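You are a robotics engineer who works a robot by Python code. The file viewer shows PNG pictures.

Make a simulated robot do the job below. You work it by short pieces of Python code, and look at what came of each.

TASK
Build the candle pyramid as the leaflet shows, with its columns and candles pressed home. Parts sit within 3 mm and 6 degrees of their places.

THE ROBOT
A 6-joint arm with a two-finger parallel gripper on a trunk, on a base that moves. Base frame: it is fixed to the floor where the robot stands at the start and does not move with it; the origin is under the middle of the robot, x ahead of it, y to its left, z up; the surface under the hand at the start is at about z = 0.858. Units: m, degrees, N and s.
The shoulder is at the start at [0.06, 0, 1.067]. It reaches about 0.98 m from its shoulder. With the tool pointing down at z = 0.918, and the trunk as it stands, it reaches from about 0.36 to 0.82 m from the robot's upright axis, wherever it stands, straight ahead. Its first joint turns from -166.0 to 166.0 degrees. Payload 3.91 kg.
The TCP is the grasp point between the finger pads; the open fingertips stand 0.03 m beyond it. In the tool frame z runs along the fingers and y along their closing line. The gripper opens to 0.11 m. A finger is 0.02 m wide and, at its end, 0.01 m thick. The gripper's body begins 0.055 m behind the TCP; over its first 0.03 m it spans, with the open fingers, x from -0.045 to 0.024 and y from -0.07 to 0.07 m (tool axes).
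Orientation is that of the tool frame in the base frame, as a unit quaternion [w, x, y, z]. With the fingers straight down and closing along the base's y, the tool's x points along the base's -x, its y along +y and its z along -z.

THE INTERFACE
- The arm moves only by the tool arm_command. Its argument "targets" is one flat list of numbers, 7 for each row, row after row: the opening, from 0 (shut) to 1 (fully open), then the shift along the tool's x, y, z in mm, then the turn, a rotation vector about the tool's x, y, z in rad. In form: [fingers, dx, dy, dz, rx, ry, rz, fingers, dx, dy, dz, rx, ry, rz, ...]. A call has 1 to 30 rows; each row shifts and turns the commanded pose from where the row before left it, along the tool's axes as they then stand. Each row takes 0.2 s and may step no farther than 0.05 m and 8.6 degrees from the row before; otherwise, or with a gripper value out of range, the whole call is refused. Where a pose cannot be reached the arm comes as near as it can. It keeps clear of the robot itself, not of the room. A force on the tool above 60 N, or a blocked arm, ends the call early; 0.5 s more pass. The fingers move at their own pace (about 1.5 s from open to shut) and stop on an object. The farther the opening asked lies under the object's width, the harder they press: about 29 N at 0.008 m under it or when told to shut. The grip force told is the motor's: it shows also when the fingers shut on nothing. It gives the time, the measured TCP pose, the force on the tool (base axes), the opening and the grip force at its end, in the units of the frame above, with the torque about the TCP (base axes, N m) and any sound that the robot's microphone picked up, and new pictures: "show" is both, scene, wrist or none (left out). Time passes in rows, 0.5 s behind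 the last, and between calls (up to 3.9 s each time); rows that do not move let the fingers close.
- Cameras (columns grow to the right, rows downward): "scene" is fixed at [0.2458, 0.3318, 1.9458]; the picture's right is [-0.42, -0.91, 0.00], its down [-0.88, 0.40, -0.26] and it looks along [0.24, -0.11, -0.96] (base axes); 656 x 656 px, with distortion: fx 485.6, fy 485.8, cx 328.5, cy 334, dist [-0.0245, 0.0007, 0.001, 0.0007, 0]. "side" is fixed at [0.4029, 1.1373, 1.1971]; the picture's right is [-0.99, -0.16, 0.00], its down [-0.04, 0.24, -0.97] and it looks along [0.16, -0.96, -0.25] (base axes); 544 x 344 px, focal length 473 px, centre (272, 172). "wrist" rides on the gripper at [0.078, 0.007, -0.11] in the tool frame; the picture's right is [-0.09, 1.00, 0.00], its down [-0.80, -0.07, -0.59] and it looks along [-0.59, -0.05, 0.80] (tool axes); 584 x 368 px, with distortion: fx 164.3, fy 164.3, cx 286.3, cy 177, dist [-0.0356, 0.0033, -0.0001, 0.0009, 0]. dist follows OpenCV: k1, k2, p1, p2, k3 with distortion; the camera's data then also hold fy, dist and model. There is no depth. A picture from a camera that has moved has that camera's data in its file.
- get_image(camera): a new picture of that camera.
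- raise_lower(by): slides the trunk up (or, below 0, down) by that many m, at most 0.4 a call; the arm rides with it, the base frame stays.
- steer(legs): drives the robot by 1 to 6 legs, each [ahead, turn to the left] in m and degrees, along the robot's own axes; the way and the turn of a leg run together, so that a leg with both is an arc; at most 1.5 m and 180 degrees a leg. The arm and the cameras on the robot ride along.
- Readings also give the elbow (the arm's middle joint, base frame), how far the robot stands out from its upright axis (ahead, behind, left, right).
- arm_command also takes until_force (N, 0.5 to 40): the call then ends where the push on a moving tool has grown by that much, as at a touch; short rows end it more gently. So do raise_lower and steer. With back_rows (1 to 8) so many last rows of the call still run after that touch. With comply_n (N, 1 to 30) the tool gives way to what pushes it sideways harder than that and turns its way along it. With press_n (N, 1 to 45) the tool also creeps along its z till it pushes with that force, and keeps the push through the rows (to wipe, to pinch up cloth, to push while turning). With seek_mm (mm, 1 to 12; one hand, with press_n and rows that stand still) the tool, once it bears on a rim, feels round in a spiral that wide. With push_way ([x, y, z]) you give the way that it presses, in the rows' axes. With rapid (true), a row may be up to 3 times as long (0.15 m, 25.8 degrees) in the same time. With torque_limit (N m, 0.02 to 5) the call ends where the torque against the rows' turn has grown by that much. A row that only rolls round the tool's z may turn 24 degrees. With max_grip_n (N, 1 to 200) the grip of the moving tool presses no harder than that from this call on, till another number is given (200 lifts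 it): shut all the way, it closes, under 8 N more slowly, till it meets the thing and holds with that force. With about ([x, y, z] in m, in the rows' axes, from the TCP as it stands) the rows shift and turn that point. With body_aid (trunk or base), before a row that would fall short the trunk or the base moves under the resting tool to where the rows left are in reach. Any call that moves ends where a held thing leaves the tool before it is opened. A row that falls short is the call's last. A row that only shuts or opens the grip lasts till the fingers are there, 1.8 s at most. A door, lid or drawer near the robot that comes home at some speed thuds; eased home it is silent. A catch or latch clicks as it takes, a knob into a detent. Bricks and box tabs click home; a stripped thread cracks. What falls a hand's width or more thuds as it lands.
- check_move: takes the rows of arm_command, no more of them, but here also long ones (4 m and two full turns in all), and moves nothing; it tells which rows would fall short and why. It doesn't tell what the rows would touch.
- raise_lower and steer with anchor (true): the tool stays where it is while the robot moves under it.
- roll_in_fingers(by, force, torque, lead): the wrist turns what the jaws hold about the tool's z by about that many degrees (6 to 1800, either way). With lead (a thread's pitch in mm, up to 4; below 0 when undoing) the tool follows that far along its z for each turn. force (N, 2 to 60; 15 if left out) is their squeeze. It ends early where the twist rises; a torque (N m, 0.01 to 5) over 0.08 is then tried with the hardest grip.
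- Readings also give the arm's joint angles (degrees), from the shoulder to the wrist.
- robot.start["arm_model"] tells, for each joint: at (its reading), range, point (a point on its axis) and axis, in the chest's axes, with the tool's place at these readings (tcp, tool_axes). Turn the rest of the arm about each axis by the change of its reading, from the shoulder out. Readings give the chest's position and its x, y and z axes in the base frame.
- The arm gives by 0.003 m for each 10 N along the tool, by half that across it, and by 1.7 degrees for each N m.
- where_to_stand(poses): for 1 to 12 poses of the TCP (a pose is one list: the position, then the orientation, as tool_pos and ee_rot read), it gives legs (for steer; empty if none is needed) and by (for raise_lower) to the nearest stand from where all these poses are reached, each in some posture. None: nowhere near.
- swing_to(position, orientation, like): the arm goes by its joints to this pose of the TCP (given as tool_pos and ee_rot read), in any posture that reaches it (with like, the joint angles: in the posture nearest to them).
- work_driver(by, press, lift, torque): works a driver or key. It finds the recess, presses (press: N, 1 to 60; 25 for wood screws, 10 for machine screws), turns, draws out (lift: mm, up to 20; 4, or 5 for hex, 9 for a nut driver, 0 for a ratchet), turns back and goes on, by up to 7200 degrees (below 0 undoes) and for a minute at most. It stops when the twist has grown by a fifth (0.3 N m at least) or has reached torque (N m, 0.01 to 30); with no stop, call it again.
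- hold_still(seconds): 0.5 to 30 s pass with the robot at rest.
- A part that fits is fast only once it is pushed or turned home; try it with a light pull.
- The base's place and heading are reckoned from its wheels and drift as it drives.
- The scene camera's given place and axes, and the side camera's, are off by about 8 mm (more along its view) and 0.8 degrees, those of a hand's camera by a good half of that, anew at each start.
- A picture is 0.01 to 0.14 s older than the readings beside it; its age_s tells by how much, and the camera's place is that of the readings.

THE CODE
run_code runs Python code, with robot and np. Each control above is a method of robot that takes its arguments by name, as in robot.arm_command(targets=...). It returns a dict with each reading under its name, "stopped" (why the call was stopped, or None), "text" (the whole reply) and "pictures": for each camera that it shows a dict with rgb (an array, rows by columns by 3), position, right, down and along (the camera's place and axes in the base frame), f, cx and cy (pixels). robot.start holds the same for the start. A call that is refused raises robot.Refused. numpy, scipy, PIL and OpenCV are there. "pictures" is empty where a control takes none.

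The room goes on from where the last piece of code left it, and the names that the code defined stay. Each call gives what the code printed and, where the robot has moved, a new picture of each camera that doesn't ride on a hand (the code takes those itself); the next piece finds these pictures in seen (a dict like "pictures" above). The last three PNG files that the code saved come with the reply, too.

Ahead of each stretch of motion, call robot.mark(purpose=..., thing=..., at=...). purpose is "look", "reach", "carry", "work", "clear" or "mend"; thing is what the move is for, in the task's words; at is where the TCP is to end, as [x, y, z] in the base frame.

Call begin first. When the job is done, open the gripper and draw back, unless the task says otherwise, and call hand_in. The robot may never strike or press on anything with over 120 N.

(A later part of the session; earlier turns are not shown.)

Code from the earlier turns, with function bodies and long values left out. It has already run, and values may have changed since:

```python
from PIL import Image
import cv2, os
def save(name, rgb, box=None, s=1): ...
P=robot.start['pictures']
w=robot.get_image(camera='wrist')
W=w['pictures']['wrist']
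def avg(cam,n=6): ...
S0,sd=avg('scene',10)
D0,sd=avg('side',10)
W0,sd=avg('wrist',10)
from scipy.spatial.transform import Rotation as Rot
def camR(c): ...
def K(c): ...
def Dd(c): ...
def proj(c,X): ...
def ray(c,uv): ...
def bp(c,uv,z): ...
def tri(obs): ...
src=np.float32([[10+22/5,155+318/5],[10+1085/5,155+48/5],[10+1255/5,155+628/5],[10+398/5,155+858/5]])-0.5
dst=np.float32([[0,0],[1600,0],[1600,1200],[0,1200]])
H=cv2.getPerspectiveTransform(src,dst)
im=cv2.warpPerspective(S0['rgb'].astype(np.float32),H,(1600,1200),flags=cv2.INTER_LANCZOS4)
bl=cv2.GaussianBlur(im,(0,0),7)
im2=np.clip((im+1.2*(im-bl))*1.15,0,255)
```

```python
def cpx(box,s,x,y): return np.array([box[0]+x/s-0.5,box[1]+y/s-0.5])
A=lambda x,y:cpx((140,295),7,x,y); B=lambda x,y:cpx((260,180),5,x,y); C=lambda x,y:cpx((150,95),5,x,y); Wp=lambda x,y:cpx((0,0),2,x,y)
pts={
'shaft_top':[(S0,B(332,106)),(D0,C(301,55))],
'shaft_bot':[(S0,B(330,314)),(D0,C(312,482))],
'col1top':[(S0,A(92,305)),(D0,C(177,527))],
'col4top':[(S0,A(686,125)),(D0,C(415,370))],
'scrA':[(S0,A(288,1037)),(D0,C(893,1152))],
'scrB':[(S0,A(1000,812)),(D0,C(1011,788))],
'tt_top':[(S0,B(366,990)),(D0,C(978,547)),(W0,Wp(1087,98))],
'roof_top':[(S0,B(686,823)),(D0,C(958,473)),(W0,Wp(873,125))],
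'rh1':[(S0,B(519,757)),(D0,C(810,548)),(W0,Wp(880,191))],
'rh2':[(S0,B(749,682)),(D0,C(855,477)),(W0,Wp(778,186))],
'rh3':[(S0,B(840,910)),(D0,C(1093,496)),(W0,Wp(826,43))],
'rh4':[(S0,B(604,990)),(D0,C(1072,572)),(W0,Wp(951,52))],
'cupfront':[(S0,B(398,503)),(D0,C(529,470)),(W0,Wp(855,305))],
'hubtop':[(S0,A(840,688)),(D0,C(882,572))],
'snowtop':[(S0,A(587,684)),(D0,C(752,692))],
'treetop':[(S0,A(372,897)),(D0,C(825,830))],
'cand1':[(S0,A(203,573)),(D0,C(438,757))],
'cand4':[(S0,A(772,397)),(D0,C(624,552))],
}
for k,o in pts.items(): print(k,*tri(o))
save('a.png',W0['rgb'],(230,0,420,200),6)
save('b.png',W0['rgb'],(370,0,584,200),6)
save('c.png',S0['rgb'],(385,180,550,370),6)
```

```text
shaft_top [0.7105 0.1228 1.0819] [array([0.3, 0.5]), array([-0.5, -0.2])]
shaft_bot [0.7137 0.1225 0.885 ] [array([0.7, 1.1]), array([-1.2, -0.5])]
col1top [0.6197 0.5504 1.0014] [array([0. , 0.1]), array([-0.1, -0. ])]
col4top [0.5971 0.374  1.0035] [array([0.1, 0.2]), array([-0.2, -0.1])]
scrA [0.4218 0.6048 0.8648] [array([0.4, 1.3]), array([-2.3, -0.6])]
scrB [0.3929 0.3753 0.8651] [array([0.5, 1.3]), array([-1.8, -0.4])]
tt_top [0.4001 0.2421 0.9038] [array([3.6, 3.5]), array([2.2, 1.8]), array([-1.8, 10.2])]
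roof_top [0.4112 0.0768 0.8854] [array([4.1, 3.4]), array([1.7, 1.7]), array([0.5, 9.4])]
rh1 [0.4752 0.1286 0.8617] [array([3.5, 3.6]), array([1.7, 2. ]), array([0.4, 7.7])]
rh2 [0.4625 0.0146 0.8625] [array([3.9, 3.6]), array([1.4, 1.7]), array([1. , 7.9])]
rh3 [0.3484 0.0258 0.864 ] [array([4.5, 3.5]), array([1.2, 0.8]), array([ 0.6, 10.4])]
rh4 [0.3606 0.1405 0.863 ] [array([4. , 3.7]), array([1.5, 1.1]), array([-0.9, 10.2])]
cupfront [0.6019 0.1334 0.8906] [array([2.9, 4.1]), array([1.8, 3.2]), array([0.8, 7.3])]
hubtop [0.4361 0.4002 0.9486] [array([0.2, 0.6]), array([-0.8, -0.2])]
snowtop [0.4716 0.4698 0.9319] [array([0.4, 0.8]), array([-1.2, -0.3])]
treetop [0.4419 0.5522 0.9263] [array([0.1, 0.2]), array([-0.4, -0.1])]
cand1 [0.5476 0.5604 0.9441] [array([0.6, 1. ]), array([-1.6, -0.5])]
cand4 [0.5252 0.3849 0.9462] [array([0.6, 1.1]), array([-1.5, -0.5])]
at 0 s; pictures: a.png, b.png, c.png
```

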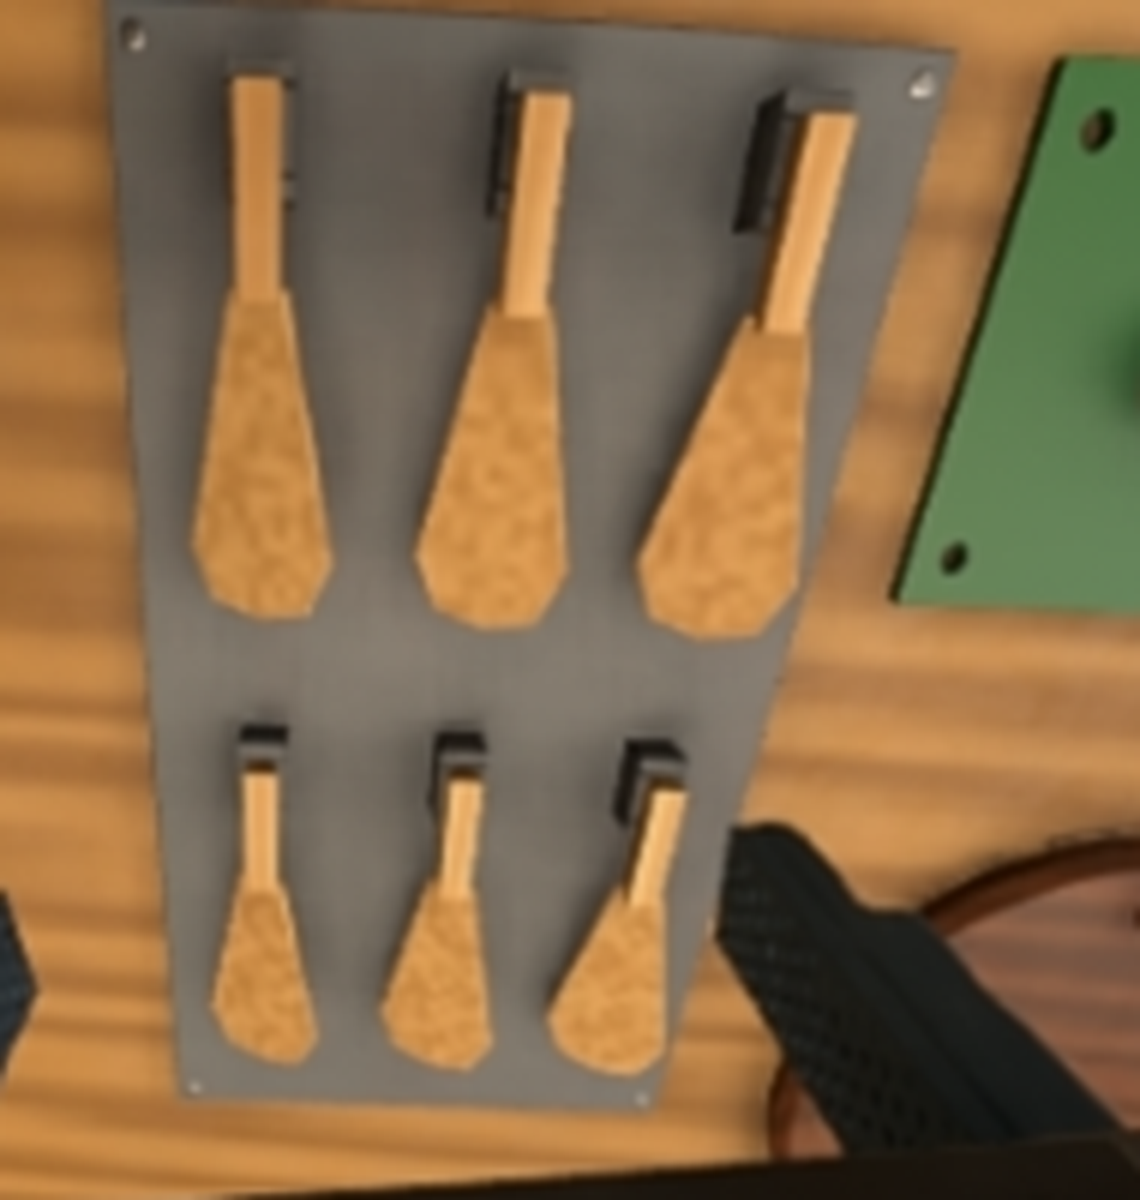

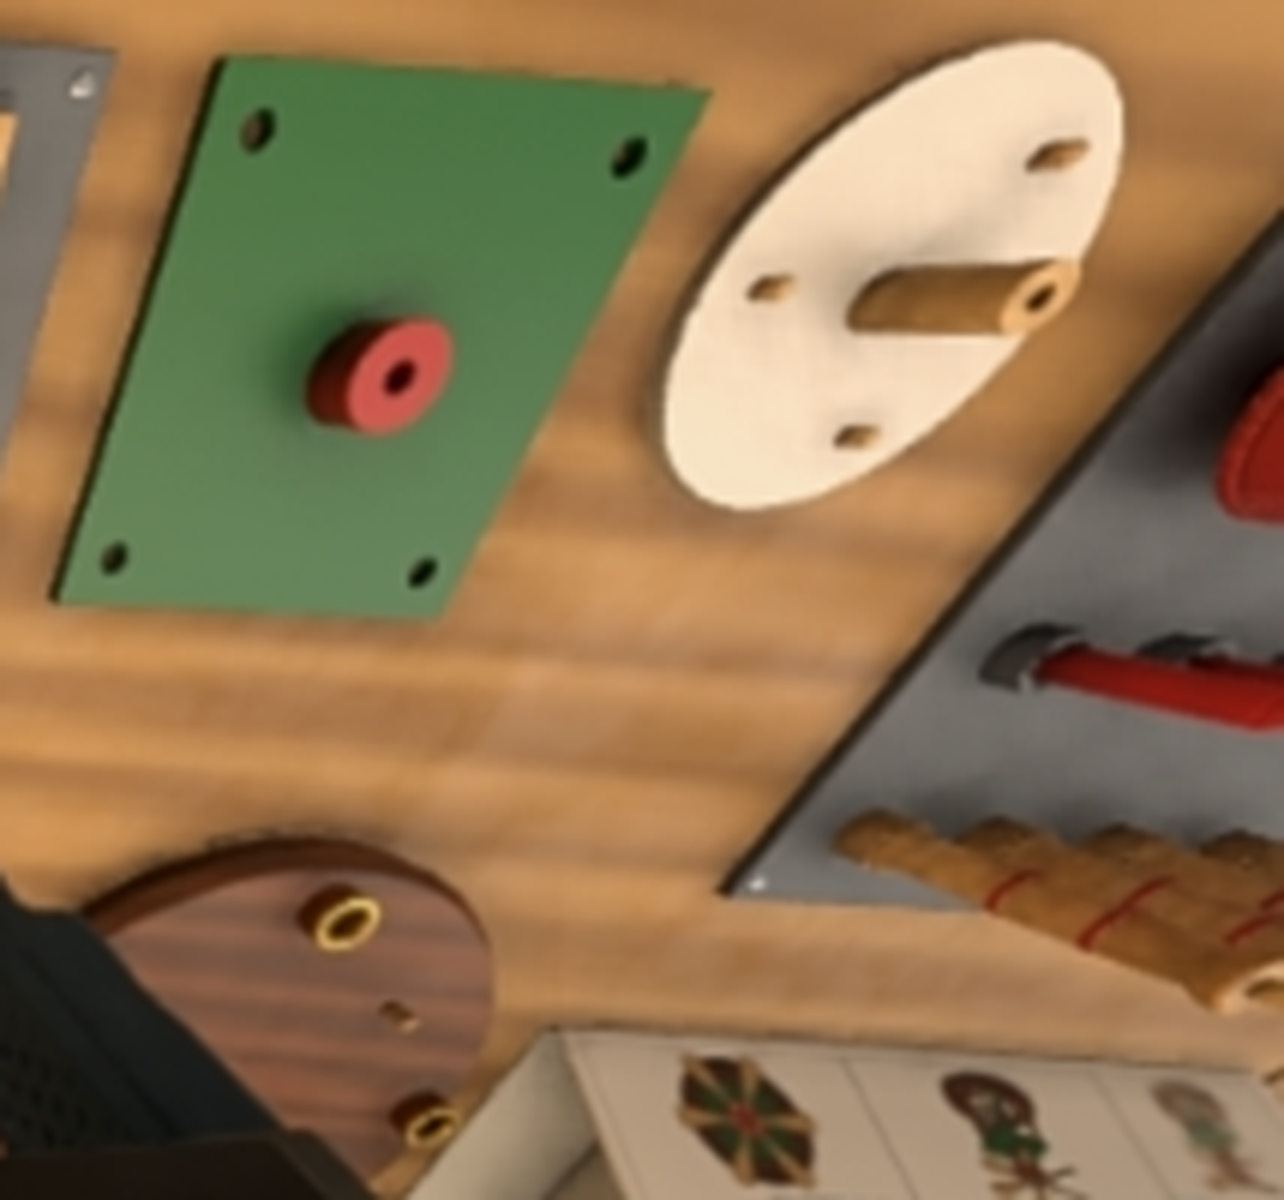

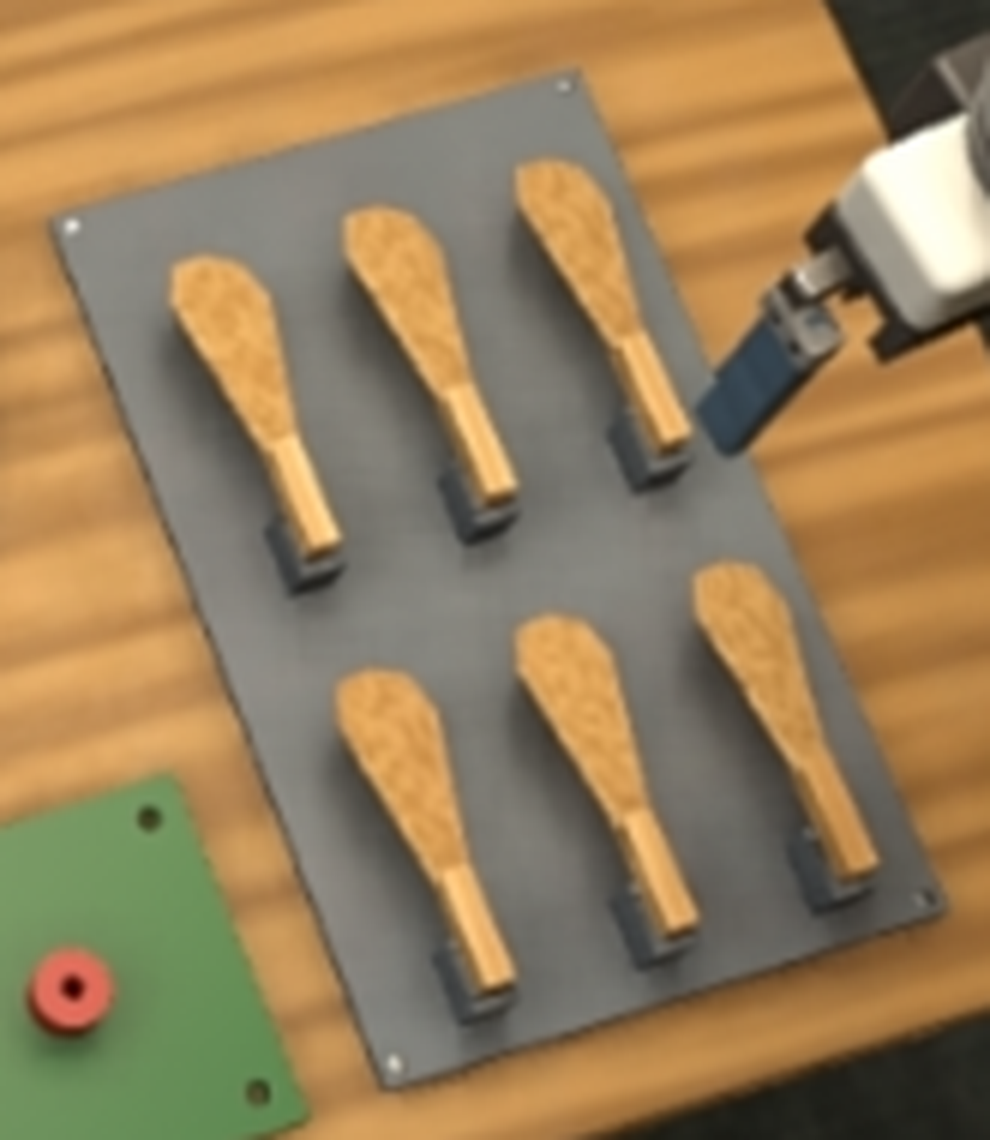

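```python
from PIL import ImageDraw
def qR(q): return Rot.from_quat([q[1],q[2],q[3],q[0]]).as_matrix()
def Rq(R): q=Rot.from_matrix(R).as_quat(); return [q[3],q[0],q[1],q[2]]
st=robot.start
p0=np.array(st['tool_pos']);R0=qR(st['ee_rot'])
print(st['tool_pos'],st['ee_rot'],st['text'])
def view(name,c,box,s,P3=None,P2=None,gain=1.0,gamma=1.0,grid=0,lines=None):
    rgb=np.clip(255*(np.asarray(c['rgb'],float)*gain/255)**gamma,0,255)
    im=Image.fromarray(rgb.astype(np.uint8)).crop(box); im=im.resize((int(im.width*s),int(im.height*s)),Image.BICUBIC)
    d=ImageDraw.Draw(im)
    T=lambda u:((u[0]+0.5-box[0])*s,(u[1]+0.5-box[1])*s)
    if grid:
        for x in range((box[0]//grid+1)*grid,box[2],grid):
            X=T((x,0))[0]; d.line([X,0,X,8],fill=(255,255,0)); d.text((X+2,8),str(x),fill=(255,255,0))
        for y in range((box[1]//grid+1)*grid,box[3],grid):
            Y=T((0,y))[1]; d.line([0,Y,8,Y],fill=(255,255,0)); d.text((10,Y-4),str(y),fill=(255,255,0))
    U=[]
    if P3 is not None: U+=list(proj(c,P3))
    for u in U:
        x,y=T(u); d.ellipse([x-2,y-2,x+2,y+2],fill=(0,255,255))
    if P2 is not None:
        for u in P2:
            x,y=T(u); d.ellipse([x-2,y-2,x+2,y+2],fill=(255,0,255))
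    if lines:
        for L in lines: d.line([T(u) for u in proj(c,L)],fill=(0,255,255))
    if name: im.save(name)
    return im
F=np.array([[x,sy*y,0.03] for x in(-.01,.01) for sy in(-1,1) for y in(.055,.065)])
Fw=p0+F@R0.T
view('a.png',S0,(490,140,620,270),8,Fw,gamma=0.8,grid=10)
view('b.png',D0,(290,0,400,100),10,Fw,gamma=0.7,grid=10)
view('c.png',W0,(140,120,460,260),4.5,Fw,gamma=0.5,grid=20)
```

```text
[0.4475, -0.2057, 1.1297] [0.0, 0.0, 1.0, 0.0] time_s: 0.0
tool_pos: [0.4475, -0.2057, 1.1297]
ee_rot: [0.0, 0.0, 1.0, 0.0]
wrist_force: [-0.2, 0.6, 0.4]
ft_torque: [0.0, 0.01, -0.01]
grip_width: 0.1099
gripper_force: 0.0
joint angles: [28.0, 7.3, 0.0, 107.9, 0.0, 64.9, -28.0]
elbow: [0.1373, -0.0404, 1.4586]
trunk travel left (down, up): [-0.492, 0.118]
robot x, y, heading: [0.0025, 0.0007, -0.2]
stands out: [0.502, 0.26, 0.263, 0.276]
chest position: [-0.0, -0.0006, 1.0661]
chest axes: [[1.0, 0.0, -0.0001], [0.0, 1.0, 0.0], [0.0001, 0.0, 1.0]]
at 0 s; pictures: a.png, b.png, c.png
```

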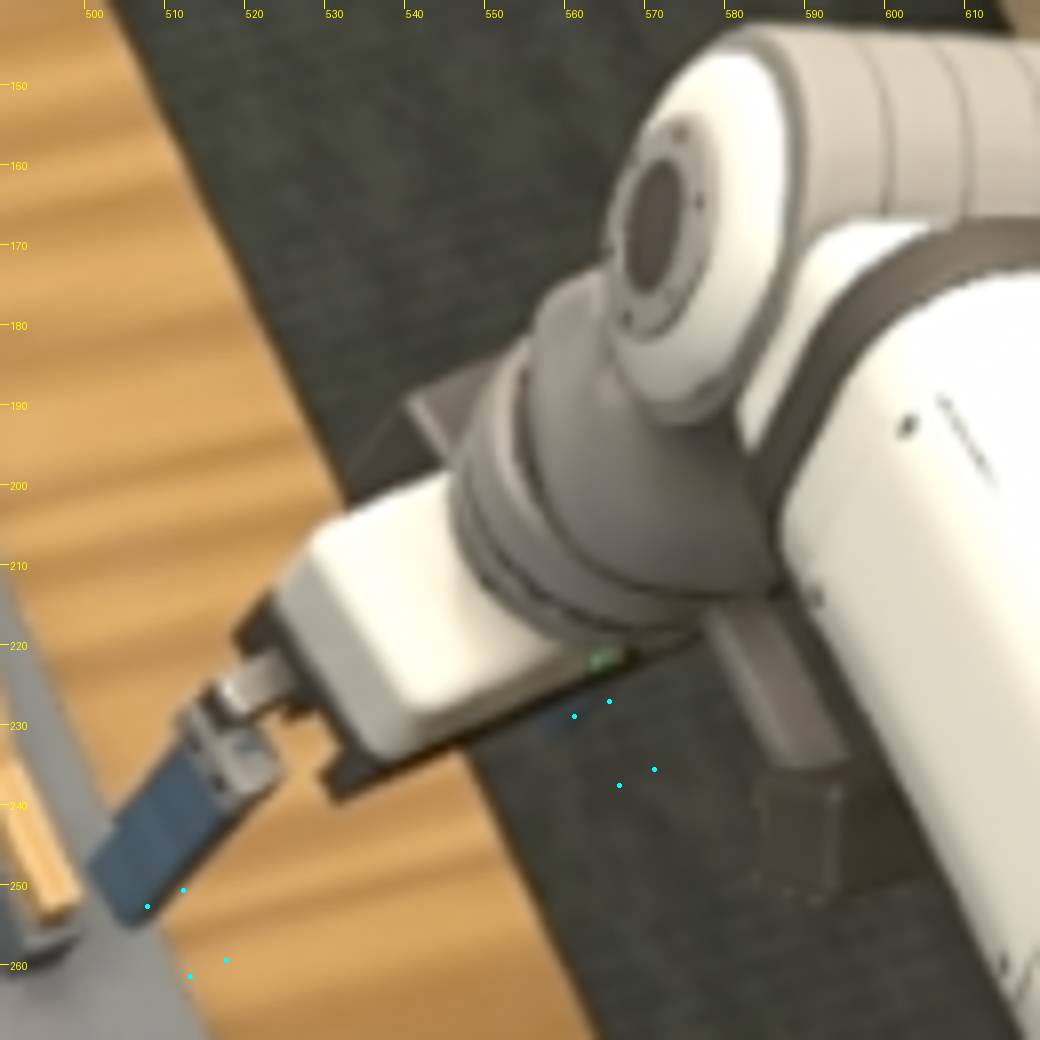

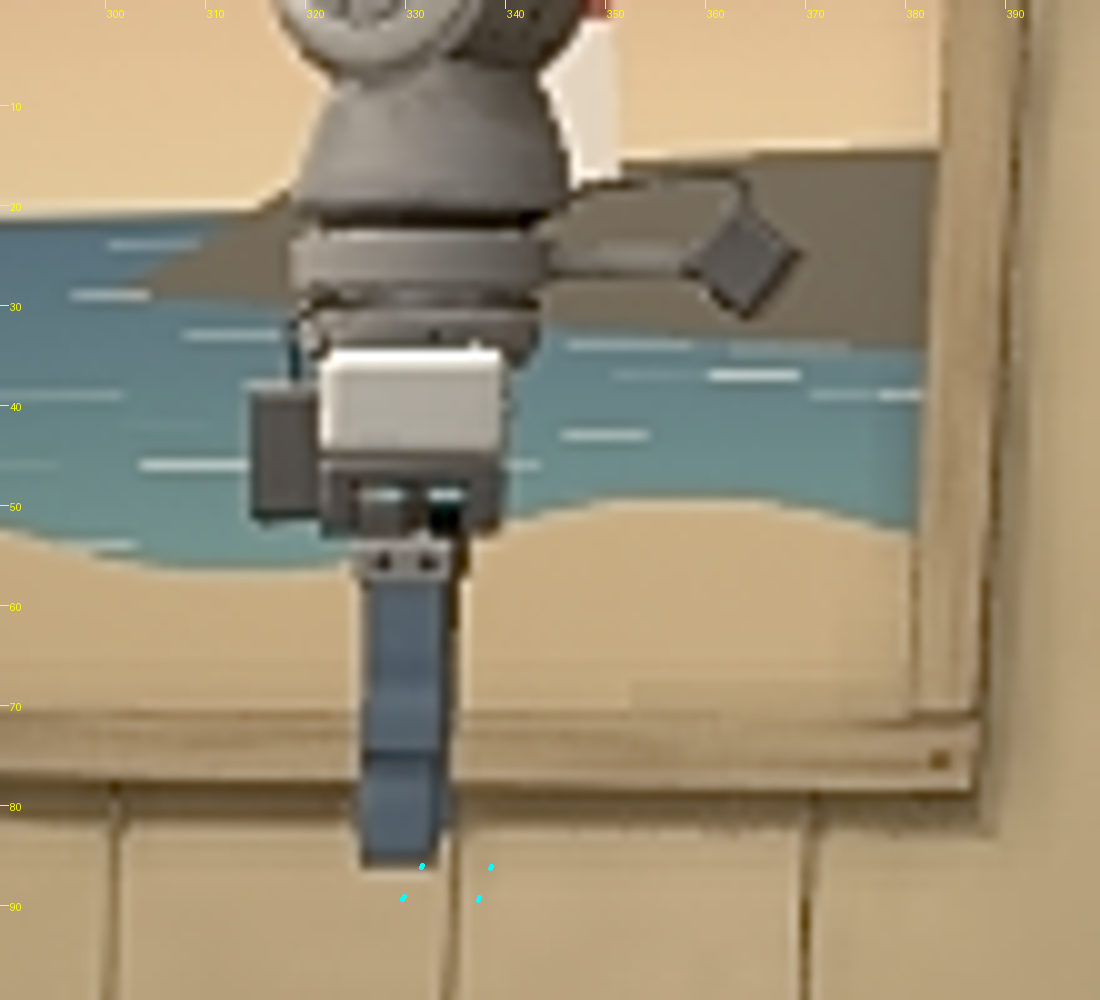

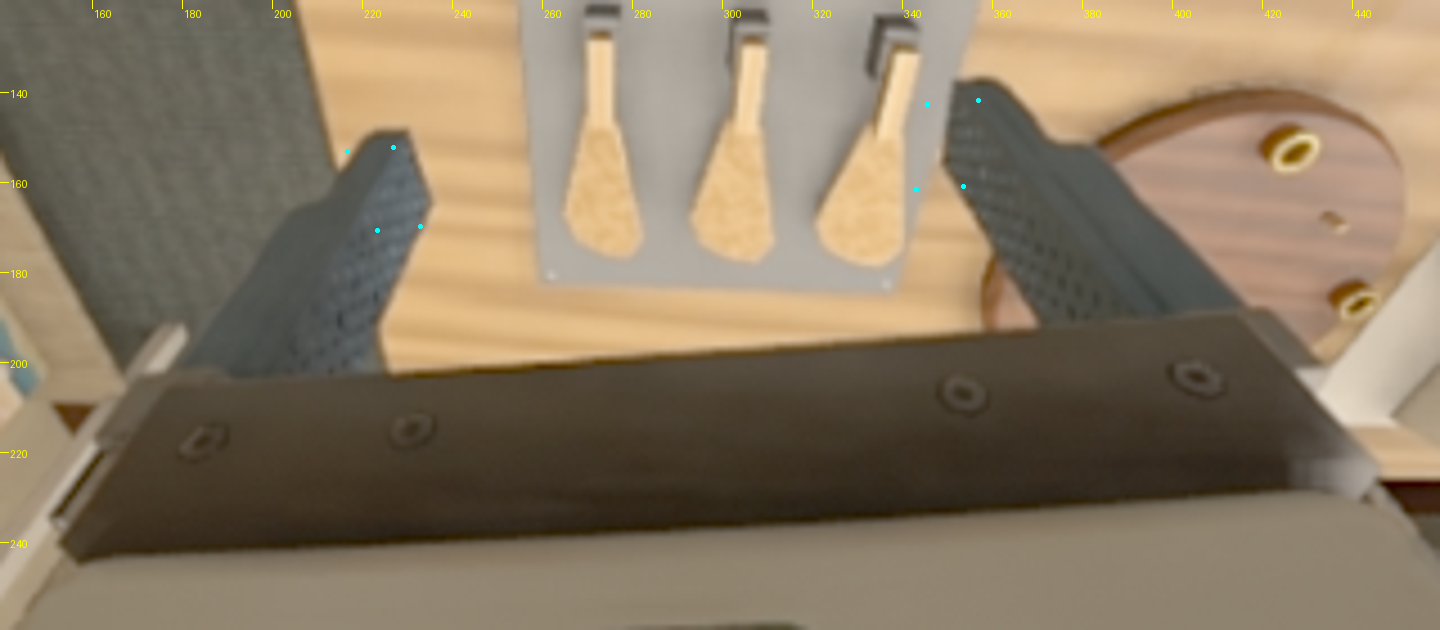

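```python
from scipy.optimize import least_squares
from scipy.sparse import lil_matrix
# nominal hand-eye
HEp=R0.T@(W0['position']-p0); HER=camR(W0)@R0   # rows: right,down,along in tool axes
print(HEp,HER)
CAL={'scene':np.zeros(6),'side':np.zeros(6),'wrist':np.zeros(6)}
def cam(v,cal=None,dv=None):
    cal=cal or CAL; c=dict(v); k=v['kind']; x=cal[k]
    if k=='wrist':
        R=v['R'];p=v['p']
        if dv is not None: R=Rot.from_rotvec(dv[3:]).as_matrix()@R; p=p+dv[:3]
        Rc=HER@Rot.from_rotvec(x[3:]).as_matrix().T@R.T; c['position']=p+R@(HEp+x[:3])
    else:
        Rc=camR(v)@Rot.from_rotvec(x[3:]).as_matrix().T; c['position']=v['position']+x[:3]
    c['right'],c['down'],c['along']=Rc; return c
V={}
def addview(name,c,kind):
    c=dict(c); c['kind']=kind
    if kind=='wrist':
        R=camR(c).T@HER; c['R']=R; c['p']=c['position']-R@HEp
    V[name]=c; return c
addview('S0',S0,'scene');addview('D0',D0,'side');addview('W0',W0,'wrist')
OBS=[]  # (view, point, uv, sigma)
FIX=[]  # (view, X world, uv, sigma)
FIXT=[] # (X tool, uv, sigma) wrist
ZP={}   # point -> (z, sigma)
nm={id(S0):'S0',id(D0):'D0',id(W0):'W0'}
for k,o in pts.items():
    for c,uv in o: OBS.append((nm[id(c)],k,np.array(uv),0.4))
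Wa=lambda x,y:cpx((230,0),6,x,y); Wb=lambda x,y:cpx((370,0),6,x,y); Sc=lambda x,y:cpx((385,180),6,x,y)
def ob(v,k,uv,s=0.4):
    global OBS
    OBS=[o for o in OBS if not(o[0]==v and o[1]==k)]; OBS.append((v,k,np.array(uv,float),s))
for k,uv in dict(rh1=Wb(423,572),rh2=Wb(114,557),rh3=Wb(258,131),rh4=Wb(629,157),roof_top=Wb(399,376),tt_top=Wb(1040,297),cupfront=Wb(348,922),cupleft=Wb(432,1124),scrC=Wb(757,883),
  bs1=Wa(133,35),bs2=Wa(922,84),bs3=Wa(643,1099),bs4=Wa(195,1087),rc2=Wb(57,600),rc1=Wb(440,618),rc3=Wb(224,56),rc4=Wb(712,92)).items(): ob('W0',k,uv)
for k,uv in dict(bs1=Sc(925,897),bs2=Sc(394,1063),bs3=Sc(71,226),bs4=Sc(565,86),cupleft=B(117,367),scrC=A(806,146),rc1=B(477,738),rc2=B(768,645),rc3=B(884,930),rc4=B(588,1035)).items(): ob('S0',k,uv)
for k,uv in dict(cupleft=C(211,517),bs1=C(1146,362),bs2=C(1117,467),rc1=C(772,561),rc2=C(833,466),rc3=C(1129,488),rc4=C(1108,585)).items(): ob('D0',k,uv,0.5)
for k in ['scrA','scrB','scrC','bs1','bs2','bs3','bs4']: ZP[k]=(0.865,0.002)
FIXT=[([.01,-.055,.03],(230.2,148.3),.7),([-.01,-.055,.03],(235.5,164.8),.7),([.01,.055,.03],(351.5,137.2),.7),([-.01,.055,.03],(348.8,155.5),.7)]
tw=lambda x:p0+R0@np.array(x)
FIX=[('D0',tw([-.01,.065,.03]),(325.4,86),.7),('D0',tw([.01,.065,.03]),(333.2,86.2),.7),('S0',tw([-.01,.065,.03]),(500.3,247.3),.8),('S0',tw([.01,.065,.03]),(505.8,255.5),.8)]
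PT={};DV={}
def BA(verbose=True,sp=0.0003,sr=0.001):
    global PT
    names=sorted({o[1] for o in OBS if sum(q[1]==o[1] for q in OBS)>=2 or o[1] in ZP})
    obs=[o for o in OBS if o[1] in names]
    wv=sorted({o[0] for o in obs if V[o[0]]['kind']=='wrist'})
    X0=[]
    for n in names:
        oo=[(cam(V[o[0]]),o[2]) for o in obs if o[1]==n]
        X0.append(tri(oo)[0] if len(oo)>1 else bp(oo[0][0],oo[0][1],ZP[n][0])[0])
    ix={n:i for i,n in enumerate(names)}
    byv={}
    for o in obs: byv.setdefault(o[0],[]).append(o)
    byv={v:(np.array([ix[o[1]] for o in L]),np.array([o[2] for o in L]),np.array([o[3] for o in L]),[o[1] for o in L]) for v,L in byv.items()}
    nw=len(wv)
    def unpack(x): return {'scene':x[:6],'side':x[6:12],'wrist':x[12:18]},{v:x[18+6*i:24+6*i] for i,v in enumerate(wv)},x[18+6*nw:].reshape(-1,3)
    pri=np.r_[[.009]*3,[.014]*3,[.009]*3,[.014]*3,[.005]*3,[.008]*3,np.tile([sp]*3+[sr]*3,nw)]
    def res(x):
        cal,dv,X=unpack(x); r=[]
        for v,(I,U,S,_) in byv.items(): r.append(((proj(cam(V[v],cal,dv.get(v)),X[I])-U)/S[:,None]).ravel())
        for v,Xw,uv,s in FIX: r.append((proj(cam(V[v],cal),Xw)[0]-uv)/s)
        c=cam(dict(V['W0'],R=np.eye(3),p=np.zeros(3)),cal)
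        for Xt,uv,s in FIXT: r.append((proj(c,Xt)[0]-uv)/s)
        r.append([(X[ix[n],2]-z)/s for n,(z,s) in ZP.items() if n in ix])
        r.append(x[:18+6*nw]/pri)
        return np.concatenate(r)
    x0=np.r_[CAL['scene'],CAL['side'],CAL['wrist'],np.zeros(6*nw),np.ravel(X0)]
    s=least_squares(res,x0,x_scale=0.001,loss='soft_l1',f_scale=2,max_nfev=30)
    cal,dv,X=unpack(s.x); CAL.update({k:v.copy() for k,v in cal.items()}); DV.update(dv); PT={n:X[ix[n]] for n in names}
    cov=np.linalg.inv(s.jac.T@s.jac); sd=np.sqrt(np.diag(cov))
    print('rms',np.sqrt(np.mean(s.fun**2)))
    for i,k in enumerate(['scene','side','wrist']): print(k,np.round(cal[k][:3]*1e3,1),np.round(np.degrees(cal[k][3:]),2),'sd',np.round(sd[6*i:6*i+3]*1e3,1),np.round(np.degrees(sd[6*i+3:6*i+6]),2))
    for v,(I,U,S,N) in byv.items():
        e=proj(cam(V[v],cal,dv.get(v)),X[I])-U
        print(v,len(I),'rms %.2f'%np.sqrt((e**2).mean()),[(n,np.round(a,1).tolist()) for n,a,ss in zip(N,e,S) if np.abs(a).max()>2.5*ss], (np.round(dv[v][:3]*1e3,1),np.round(np.degrees(dv[v][3:]),2)) if v in dv else '')
    if verbose:
        for n in names: print(n,PT[n],np.round(sd[18+6*nw+3*ix[n]:][:3]*1e3,1))
BA()
```

```text
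[ 0.0776  0.0071 -0.1072] [[-0.0884  0.9961  0.0002]
 [-0.8004 -0.0709 -0.5953]
 [-0.5929 -0.0528  0.8035]]
rms 0.6151040324864779
scene [ 8.4 -5.4 -7.7] [-0.38  1.18 -0.63] sd [5.3 4.4 4.7] [0.24 0.32 0.25]
side [ -5.9 -30.4  -2.6] [ 0.36  0.02 -0.22] sd [5.4 5.8 3.5] [0.16 0.31 0.25]
wrist [-3.8 -5.1 -0. ] [-0.4  -0.5   0.22] sd [0.9 0.8 0.9] [0.2  0.29 0.24]
S0 28 rms 0.25 [] 
D0 25 rms 0.22 [] 
W0 17 rms 0.14 [] (array([0. , 0.1, 0.1]), array([ 0.01, -0.01, -0.  ]))
bs1 [ 0.3005 -0.2508  0.8634] [1.5 1.2 1.6]
bs2 [ 0.3291 -0.0333  0.8626] [1.6 1.4 1.4]
bs3 [ 0.6902 -0.0812  0.864 ] [2.3 1.8 1.7]
bs4 [ 0.6611 -0.2977  0.864 ] [2.3 1.8 1.9]
cand1 [0.5349 0.5424 0.9423] [3.2 3.7 1.6]
cand4 [0.5123 0.3696 0.943 ] [2.6 2.9 1.4]
col1top [0.6068 0.5318 0.9987] [3.2 3.6 1.8]
col4top [0.5838 0.3583 0.9994] [2.5 2.8 1.5]
cupfront [0.5925 0.1224 0.8945] [1.9 2.  1.3]
cupleft [0.7087 0.2112 0.8947] [2.4 2.6 1.7]
hubtop [0.4251 0.3856 0.9459] [2.6 2.9 1.3]
rc1 [0.4837 0.1337 0.8629] [2.  2.  1.3]
rc2 [ 0.4671 -0.01    0.8628] [1.6 1.5 1.4]
rc3 [0.3254 0.0051 0.8626] [1.7 1.6 1.5]
rc4 [0.3409 0.1487 0.8638] [2.  2.1 1.3]
rh1 [0.4675 0.1198 0.8639] [1.9 2.  1.2]
rh2 [0.4547 0.0067 0.863 ] [1.6 1.5 1.3]
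rh3 [0.3422 0.0195 0.863 ] [1.7 1.6 1.3]
rh4 [0.3548 0.1329 0.8634] [1.9 2.  1.2]
roof_top [0.4046 0.0692 0.8856] [1.7 1.7 1.2]
scrA [0.4109 0.587  0.865 ] [3.5 3.9 1.5]
scrB [0.3813 0.3607 0.8635] [2.7 2.9 1.3]
scrC [0.6066 0.3299 0.8658] [2.8 2.9 1.5]
shaft_bot [0.6967 0.1073 0.8795] [2.3 2.4 2. ]
shaft_top [0.6952 0.1088 1.0745] [1.9 2.2 1.9]
snowtop [0.4601 0.4539 0.93  ] [2.9 3.2 1.4]
treetop [0.4318 0.5353 0.9254] [3.2 3.6 1.6]
tt_top [0.3948 0.2331 0.9056] [2.1 2.4 1.1]
at 0 s; pictures: none, as the robot has not moved
```

```python
AM=st['arm_model']; q0=np.array(AM['at']); chest=np.array(st['chest position'])
JI=[0,1,3,4,5,6]
def FK(q,pts=False):
    R=np.eye(3);t=np.zeros(3);P=[]
    for i in JI:
        a=np.array(AM['axis'][i]);a=a/np.linalg.norm(a);p=np.array(AM['point'][i])
        P.append(R@p+t+chest)
        Ri=Rot.from_rotvec(a*np.radians(q[i]-q0[i])).as_matrix(); t=t+R@(p-Ri@p); R=R@Ri
    out=(R@np.array(AM['tcp'])+t+chest, R@np.diag([-1.,1,-1]))
    return (*out,np.array(P)) if pts else out
lo=np.array(AM['range'])[JI,0];hi=np.array(AM['range'])[JI,1]
def IK(p,R,qs):
    qs=np.array(qs,float)
    def f(x):
        q=qs.copy();q[JI]=x;a,b=FK(q); return np.r_[(a-p)*1000,Rot.from_matrix(b@R.T).as_rotvec()*300]
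    s=least_squares(f,np.clip(qs[JI],lo+.01,hi-.01),bounds=(lo,hi),max_nfev=60); q=qs.copy();q[JI]=s.x
    return q,np.linalg.norm(s.fun)
Rz=lambda a:Rot.from_euler('z',a,degrees=True).as_matrix(); Ry=lambda a:Rot.from_euler('y',a,degrees=True).as_matrix()
def ori(psi,tilt=0): return Rz(psi)@Ry(-tilt)@np.diag([-1.,1,-1])
print(ori(0,45))
def tcp(g,R,d): return np.array(g)-R[:,2]*d
def test(n,g,psi,t,d=0.015):
    R=ori(psi,t); q,e=IK(tcp(g,R,d),R,q0); print(n,psi,t,np.round(q[JI]),round(e,1))
for psi in (30,45,60,75,90): test('tt',[.395,.233,.892],psi,45)
for z in (1.13,.915): 
  for psi in (0,20,40): test('ttplace',[.696,.108,z],psi,45)
for t in (0,10,20): test('col1',[.607,.532,.97],42,t); test('col1up',[.607,.532,1.1],42,t)
for psi in (0,90,180): test('farcandle',[.81,.093,.95],psi,0);test('farcandle',[.81,.093,1.05],psi,0)
test('blade',[.75,.1,1.17],0,0)
cS=cam(V['S0']);cD=cam(V['D0']);cW=cam(V['W0'])
print('leaf TR',tri([(cS,cpx((10,155),5,1085,48)),(cD,cpx((0,85),5,602,36))]))
print('leaf BR',tri([(cS,cpx((10,155),5,1255,628)),(cW,Wb(560,1030))]))
print('leaf BL',bp(cS,cpx((10,155),5,398,858),0.86))
print('table',bp(cS,[(592,333),(493,120),(106,489)],0.858))
```

```text
[[-0.7071  0.      0.7071]
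 [ 0.      1.      0.    ]
 [-0.7071  0.     -0.7071]]
tt 30 45 [-38.  25. 147.  11. -34.  -3.] 34.5
tt 45 45 [ -28.   24.  147.  155.   34. -172.] 32.2
tt 60 45 [ -21.   26.  147.  133.   39. -171.] 14.4
tt 75 45 [ -16.   26.  145.  112.   41. -168.] 0.0
tt 90 45 [ -13.   29.  139.   90.   44. -162.] 0.0
ttplace 0 45 [-13.  17. 103. -30.  18.  38.] 0.0
ttplace 20 45 [ -6.  17. 103.  32.  18. -40.] 0.0
ttplace 40 45 [ -1.  20.  98.  51.  35. -75.] 0.0
ttplace 0 45 [-13.  36. 112.  35. -16. -25.] 0.0
ttplace 20 45 [ -6.  36. 112. -37. -16.  27.] 0.0
ttplace 40 45 [  -1.   38.  107.   98.   27. -128.] 0.0
col1 42 0 [-44.  74.  14.  -0.  92.   2.] 0.0
col1up 42 0 [-44.  66.  11.  -0. 100.   2.] 25.9
col1 42 10 [-44.  58.  48.  -0.  65.   3.] 0.0
col1up 42 10 [-44.  58.  26.  -0.  86.   2.] 0.0
col1 42 20 [-44.  51.  63.  -1.  47.   3.] 0.0
col1up 42 20 [-44.  47.  50.  -1.  63.   3.] 0.0
farcandle 0 0 [-7. 68. 30. -0. 82.  7.] 0.0
farcandle 0 0 [-7. 69. 11. -0. 98.  7.] 7.7
farcandle 90 0 [ -7.  68.  30.  -0.  82. -83.] 0.0
farcandle 90 0 [ -7.  69.  11.  -0.  98. -83.] 7.6
farcandle 180 0 [-11.  62.  44. 164. -72.  16.] 81.4
farcandle 180 0 [ -4.  61.  28.   3.  89. 172.] 72.5
blade 0 0 [ -8.  54.  24.  -0. 102.   8.] 0.0
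leaf TR (array([0.8257, 0.2588, 1.1157]), [array([0.3, 0.3]), array([-0.4, -0.2])])
leaf BR (array([0.6812, 0.2833, 0.8647]), [array([-0. , -0.3]), array([ 0.1, -0.3])])
leaf BL [[0.7468 0.6848 0.86  ]]
table [[ 0.2379 -0.3631  0.858 ]
 [ 0.837  -0.4449  0.858 ]
 [ 0.3904  0.7676  0.858 ]]
at 0 s; pictures: none, as the robot has not moved
```

```python
from scipy.spatial.transform import Slerp
STATE=dict(p=p0.copy(),R=R0.copy(),g=1.0,r=st)
def dense(wps,blend):
    P=[np.array(w[0],float) for w in wps]; Rr=[w[1] for w in wps]; n=len(P)
    sl=Slerp(np.arange(n),Rot.from_matrix(np.array(Rr)))
    L=[max(np.linalg.norm(P[i+1]-P[i]),1e-6) for i in range(n-1)]
    lin=lambda u:np.array([np.interp(u,np.arange(n),[p[k] for p in P]) for k in range(3)])
    out=[];u0=0
    for i in range(1,n):
        if i<n-1:
            b=blend[i-1] if np.ndim(blend) else blend
            a=min(b/L[i-1],.5);c=min(b/L[i],.5)
        else: a=c=0
        for u in np.linspace(u0,i-a,40): out.append((lin(u),sl(u)))
        if i<n-1:
            Ra,Rb,Rc=sl(i-a),sl(i),sl(i+c)
            for t in np.linspace(0,1,30):
                r1=Slerp([0,1],Rot.concatenate([Ra,Rb]))(t); r2=Slerp([0,1],Rot.concatenate([Rb,Rc]))(t)
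                out.append(((1-t)**2*lin(i-a)+2*t*(1-t)*lin(i)+t*t*lin(i+c),Slerp([0,1],Rot.concatenate([r1,r2]))(t)))
        u0=i+c
    return np.array([o[0] for o in out]),Rot.concatenate([o[1] for o in out])
def plan(wps,step=0.04,rot=7.5,blend=0.04,ease=True):
    P,Rr=dense([(STATE['p'],STATE['R'])]+list(wps),blend)
    ds=np.maximum(np.linalg.norm(np.diff(P,axis=0),axis=1)/step,np.degrees((Rr[:-1].inv()*Rr[1:]).magnitude())/rot)+1e-9
    s=np.r_[0,np.cumsum(ds)];T=s[-1]
    n=1
    while True:
        w=np.ones(n)
        if ease:
            w=np.minimum(w,np.minimum((np.arange(n)+1)*0.45,(n-np.arange(n))*0.35))
        if w.sum()>=T: break
        n+=1
    ss=np.cumsum(w)/w.sum()*T; ss[-1]=T
    sl=Slerp(s,Rr)
    return [(np.array([np.interp(x,s,P[:,k]) for k in range(3)]),sl(min(x,T)).as_matrix()) for x in ss]
def rows(poses,g):
    p,R=STATE['p'],STATE['R'];out=[]
    G=np.full(len(poses),g) if np.ndim(g)==0 else g
    for (pn,Rn),gg in zip(poses,G):
        out+= [float(gg)]+list(R.T@(pn-p)*1000)+list(Rot.from_matrix(R.T@Rn).as_rotvec()); p,R=pn,Rn
    return [float(x) for x in out]
def meas(r=None):
    r=r or STATE['r']; return np.array(r['tool_pos']),qR(r['ee_rot'])
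def report(r):
    p,R=meas(r)
    print('t',r['time_s'],'stop',r['stopped'],'pos',p,'err mm',np.round((p-STATE['p'])*1e3,1),'rot',np.round(np.degrees(Rot.from_matrix(R@STATE['R'].T).as_rotvec()),2),'F',r['wrist_force'],'T',r['ft_torque'],'w',r['grip_width'],r['gripper_force'],'q',r['joint angles'])
    known=('time_s','tool_pos','ee_rot','wrist_force','ft_torque','grip_width','gripper_force','joint angles','elbow','trunk travel','robot x','stands out','chest')
    ex=[l for l in r['text'].split('\n') if l.strip() and not l.startswith(known)]
    if ex: print('   >>',' | '.join(ex))
def sync(): STATE['p'],STATE['R']=meas()
def run(poses,g=None,**kw):
    g=STATE['g'] if g is None else g
    assert len(poses)<=30,len(poses)
    r=robot.arm_command(targets=rows(poses,g),**kw); STATE['r']=r
    STATE['p'],STATE['R']=poses[-1][0].copy(),poses[-1][1].copy(); STATE['g']=float(np.ravel(g)[-1])
    report(r)
    if r['stopped'] or 'press_n' in kw or 'comply_n' in kw: sync()
    return r
def go(wps,g=None,step=0.04,rot=7.5,blend=0.04,ease=True,**kw): return run(plan(wps,step,rot,blend,ease),g,**kw)
def chk(wps,step=0.04,rot=7.5,blend=0.04,show=True):
    poses=plan(wps,step,rot,blend); q=np.array(STATE['r']['joint angles'],float); global chest
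    chest=np.array(STATE['r']['chest position'])
    for i,(p,R) in enumerate(poses):
        q,e=IK(p,R,q)
        if show and (i%3==0 or i==len(poses)-1 or e>1): print(i,p,np.round(q[JI]),round(e,1))
    if len(poses)<=30: print(robot.check_move(targets=rows(poses,STATE['g']))['text'])
    return poses
def snap(name,kind='wrist',n=6):
    c,_=avg(kind,n); return addview(name,c,kind)
g_tt=np.array([.3948,.2331,.892]); Rtt=ori(80,45)
w1=(np.array([.43,.02,1.075]),ori(35,20))
chk([w1,(tcp(g_tt,Rtt,.015)+[0,0,.06],Rtt),(tcp(g_tt,Rtt,.015),Rtt)])
robot.mark(purpose='reach',thing='turntable',at=list(tcp(g_tt,Rtt,.015)))
go([w1],g=1.0)
snap('W1');snap('S1','scene');snap('D1','side')
N=list(PT)
view('a.png',cam(V['W1']),(0,0,584,230),3,[PT[n] for n in N],grid=20)
```

```text
0 [ 0.4462 -0.189   1.1256] [ 26.   6. 111.   1.  63. -30.] 0.0
3 [ 0.4379 -0.0813  1.0995] [ 16.  -2. 124.  10.  50. -41.] 0.0
6 [0.4279 0.0281 1.0688] [  3.  -5. 135.  24.  37. -58.] 0.0
9 [0.4126 0.1153 1.0221] [ -4.   1. 141.  57.  31. -99.] 0.0
12 [0.397  0.2007 0.9735] [ -12.   13.  143.   87.   37. -142.] 0.0
15 [0.393  0.2227 0.9026] [ -15.   27.  143.  105.   42. -166.] 0.0
every row is in reach
t 2.1 stop None pos [0.4309 0.0204 1.0748] err mm [ 0.9  0.4 -0.2] rot [-0.06  0.19 -0.14] F [0.3, 0.5, -0.9] T [0.02, 0.0, -0.01] w 0.1099 0.0 q [3.6, -5.3, 0.0, 133.8, 20.4, 37.6, -53.2]
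   >> joints allow a turn about the tool's z of: [220.0, -120.0]
at 2 s; pictures: scene, side, a.png
```

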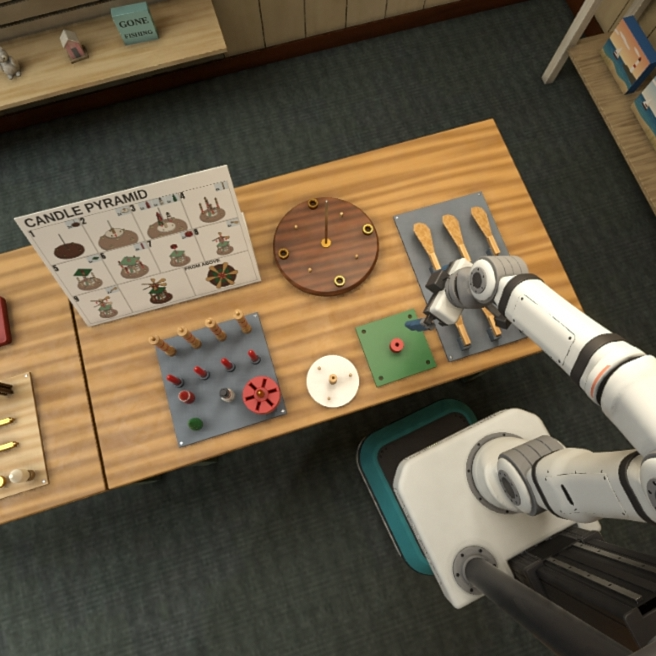

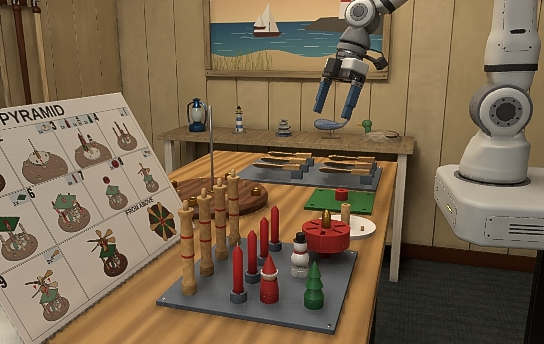

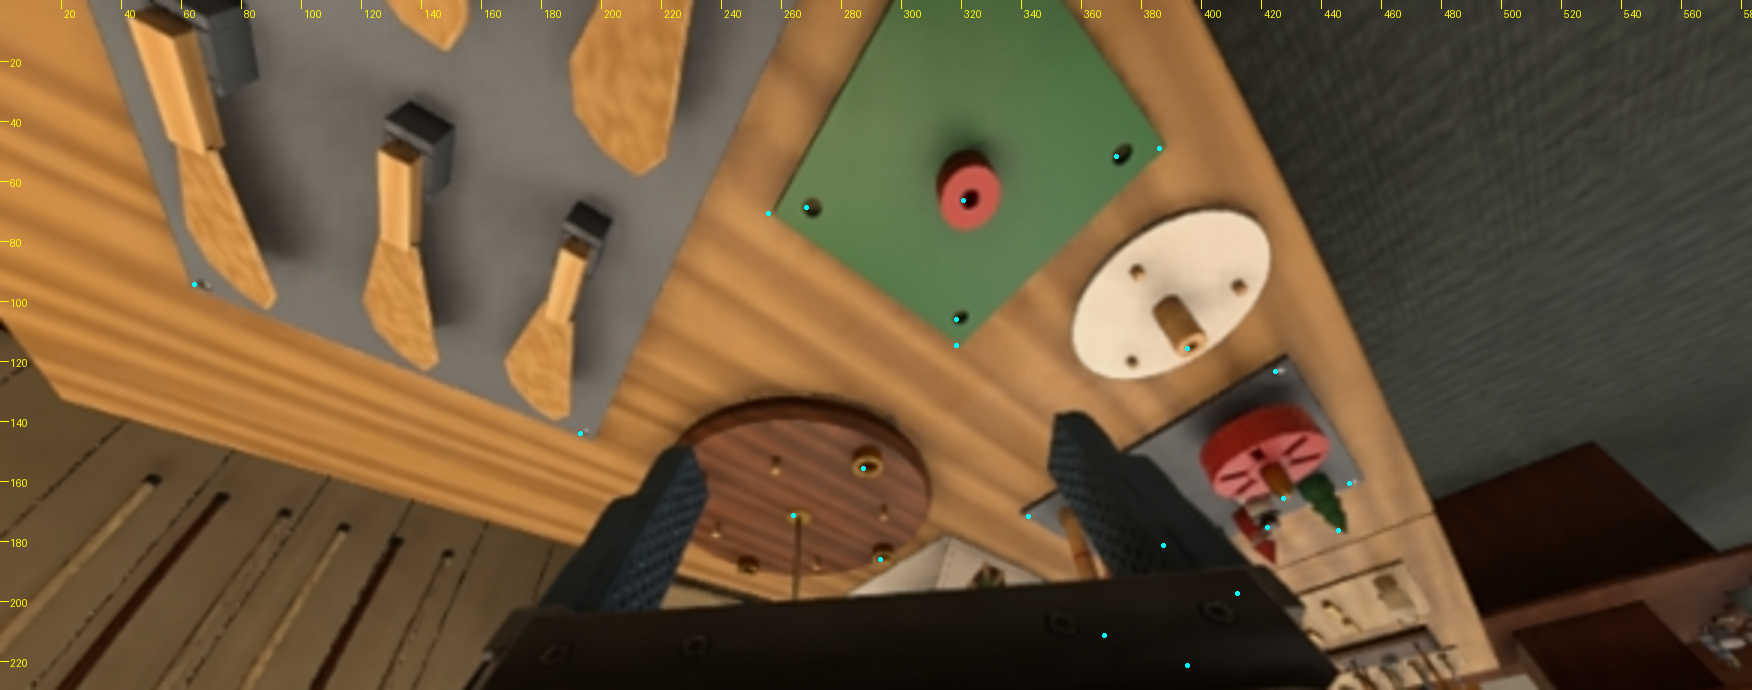

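```python
view('a.png',cam(V['W1']),(245,30,440,135),8,None,grid=10,gamma=.8)
view('b.png',cam(V['W1']),(180,120,320,200),10,None,grid=10,gamma=.7)
view('c.png',V['D1'],(300,60,390,140),12,None,grid=10,gamma=.7)
```

```text
at 2 s; pictures: a.png, b.png, c.png
```

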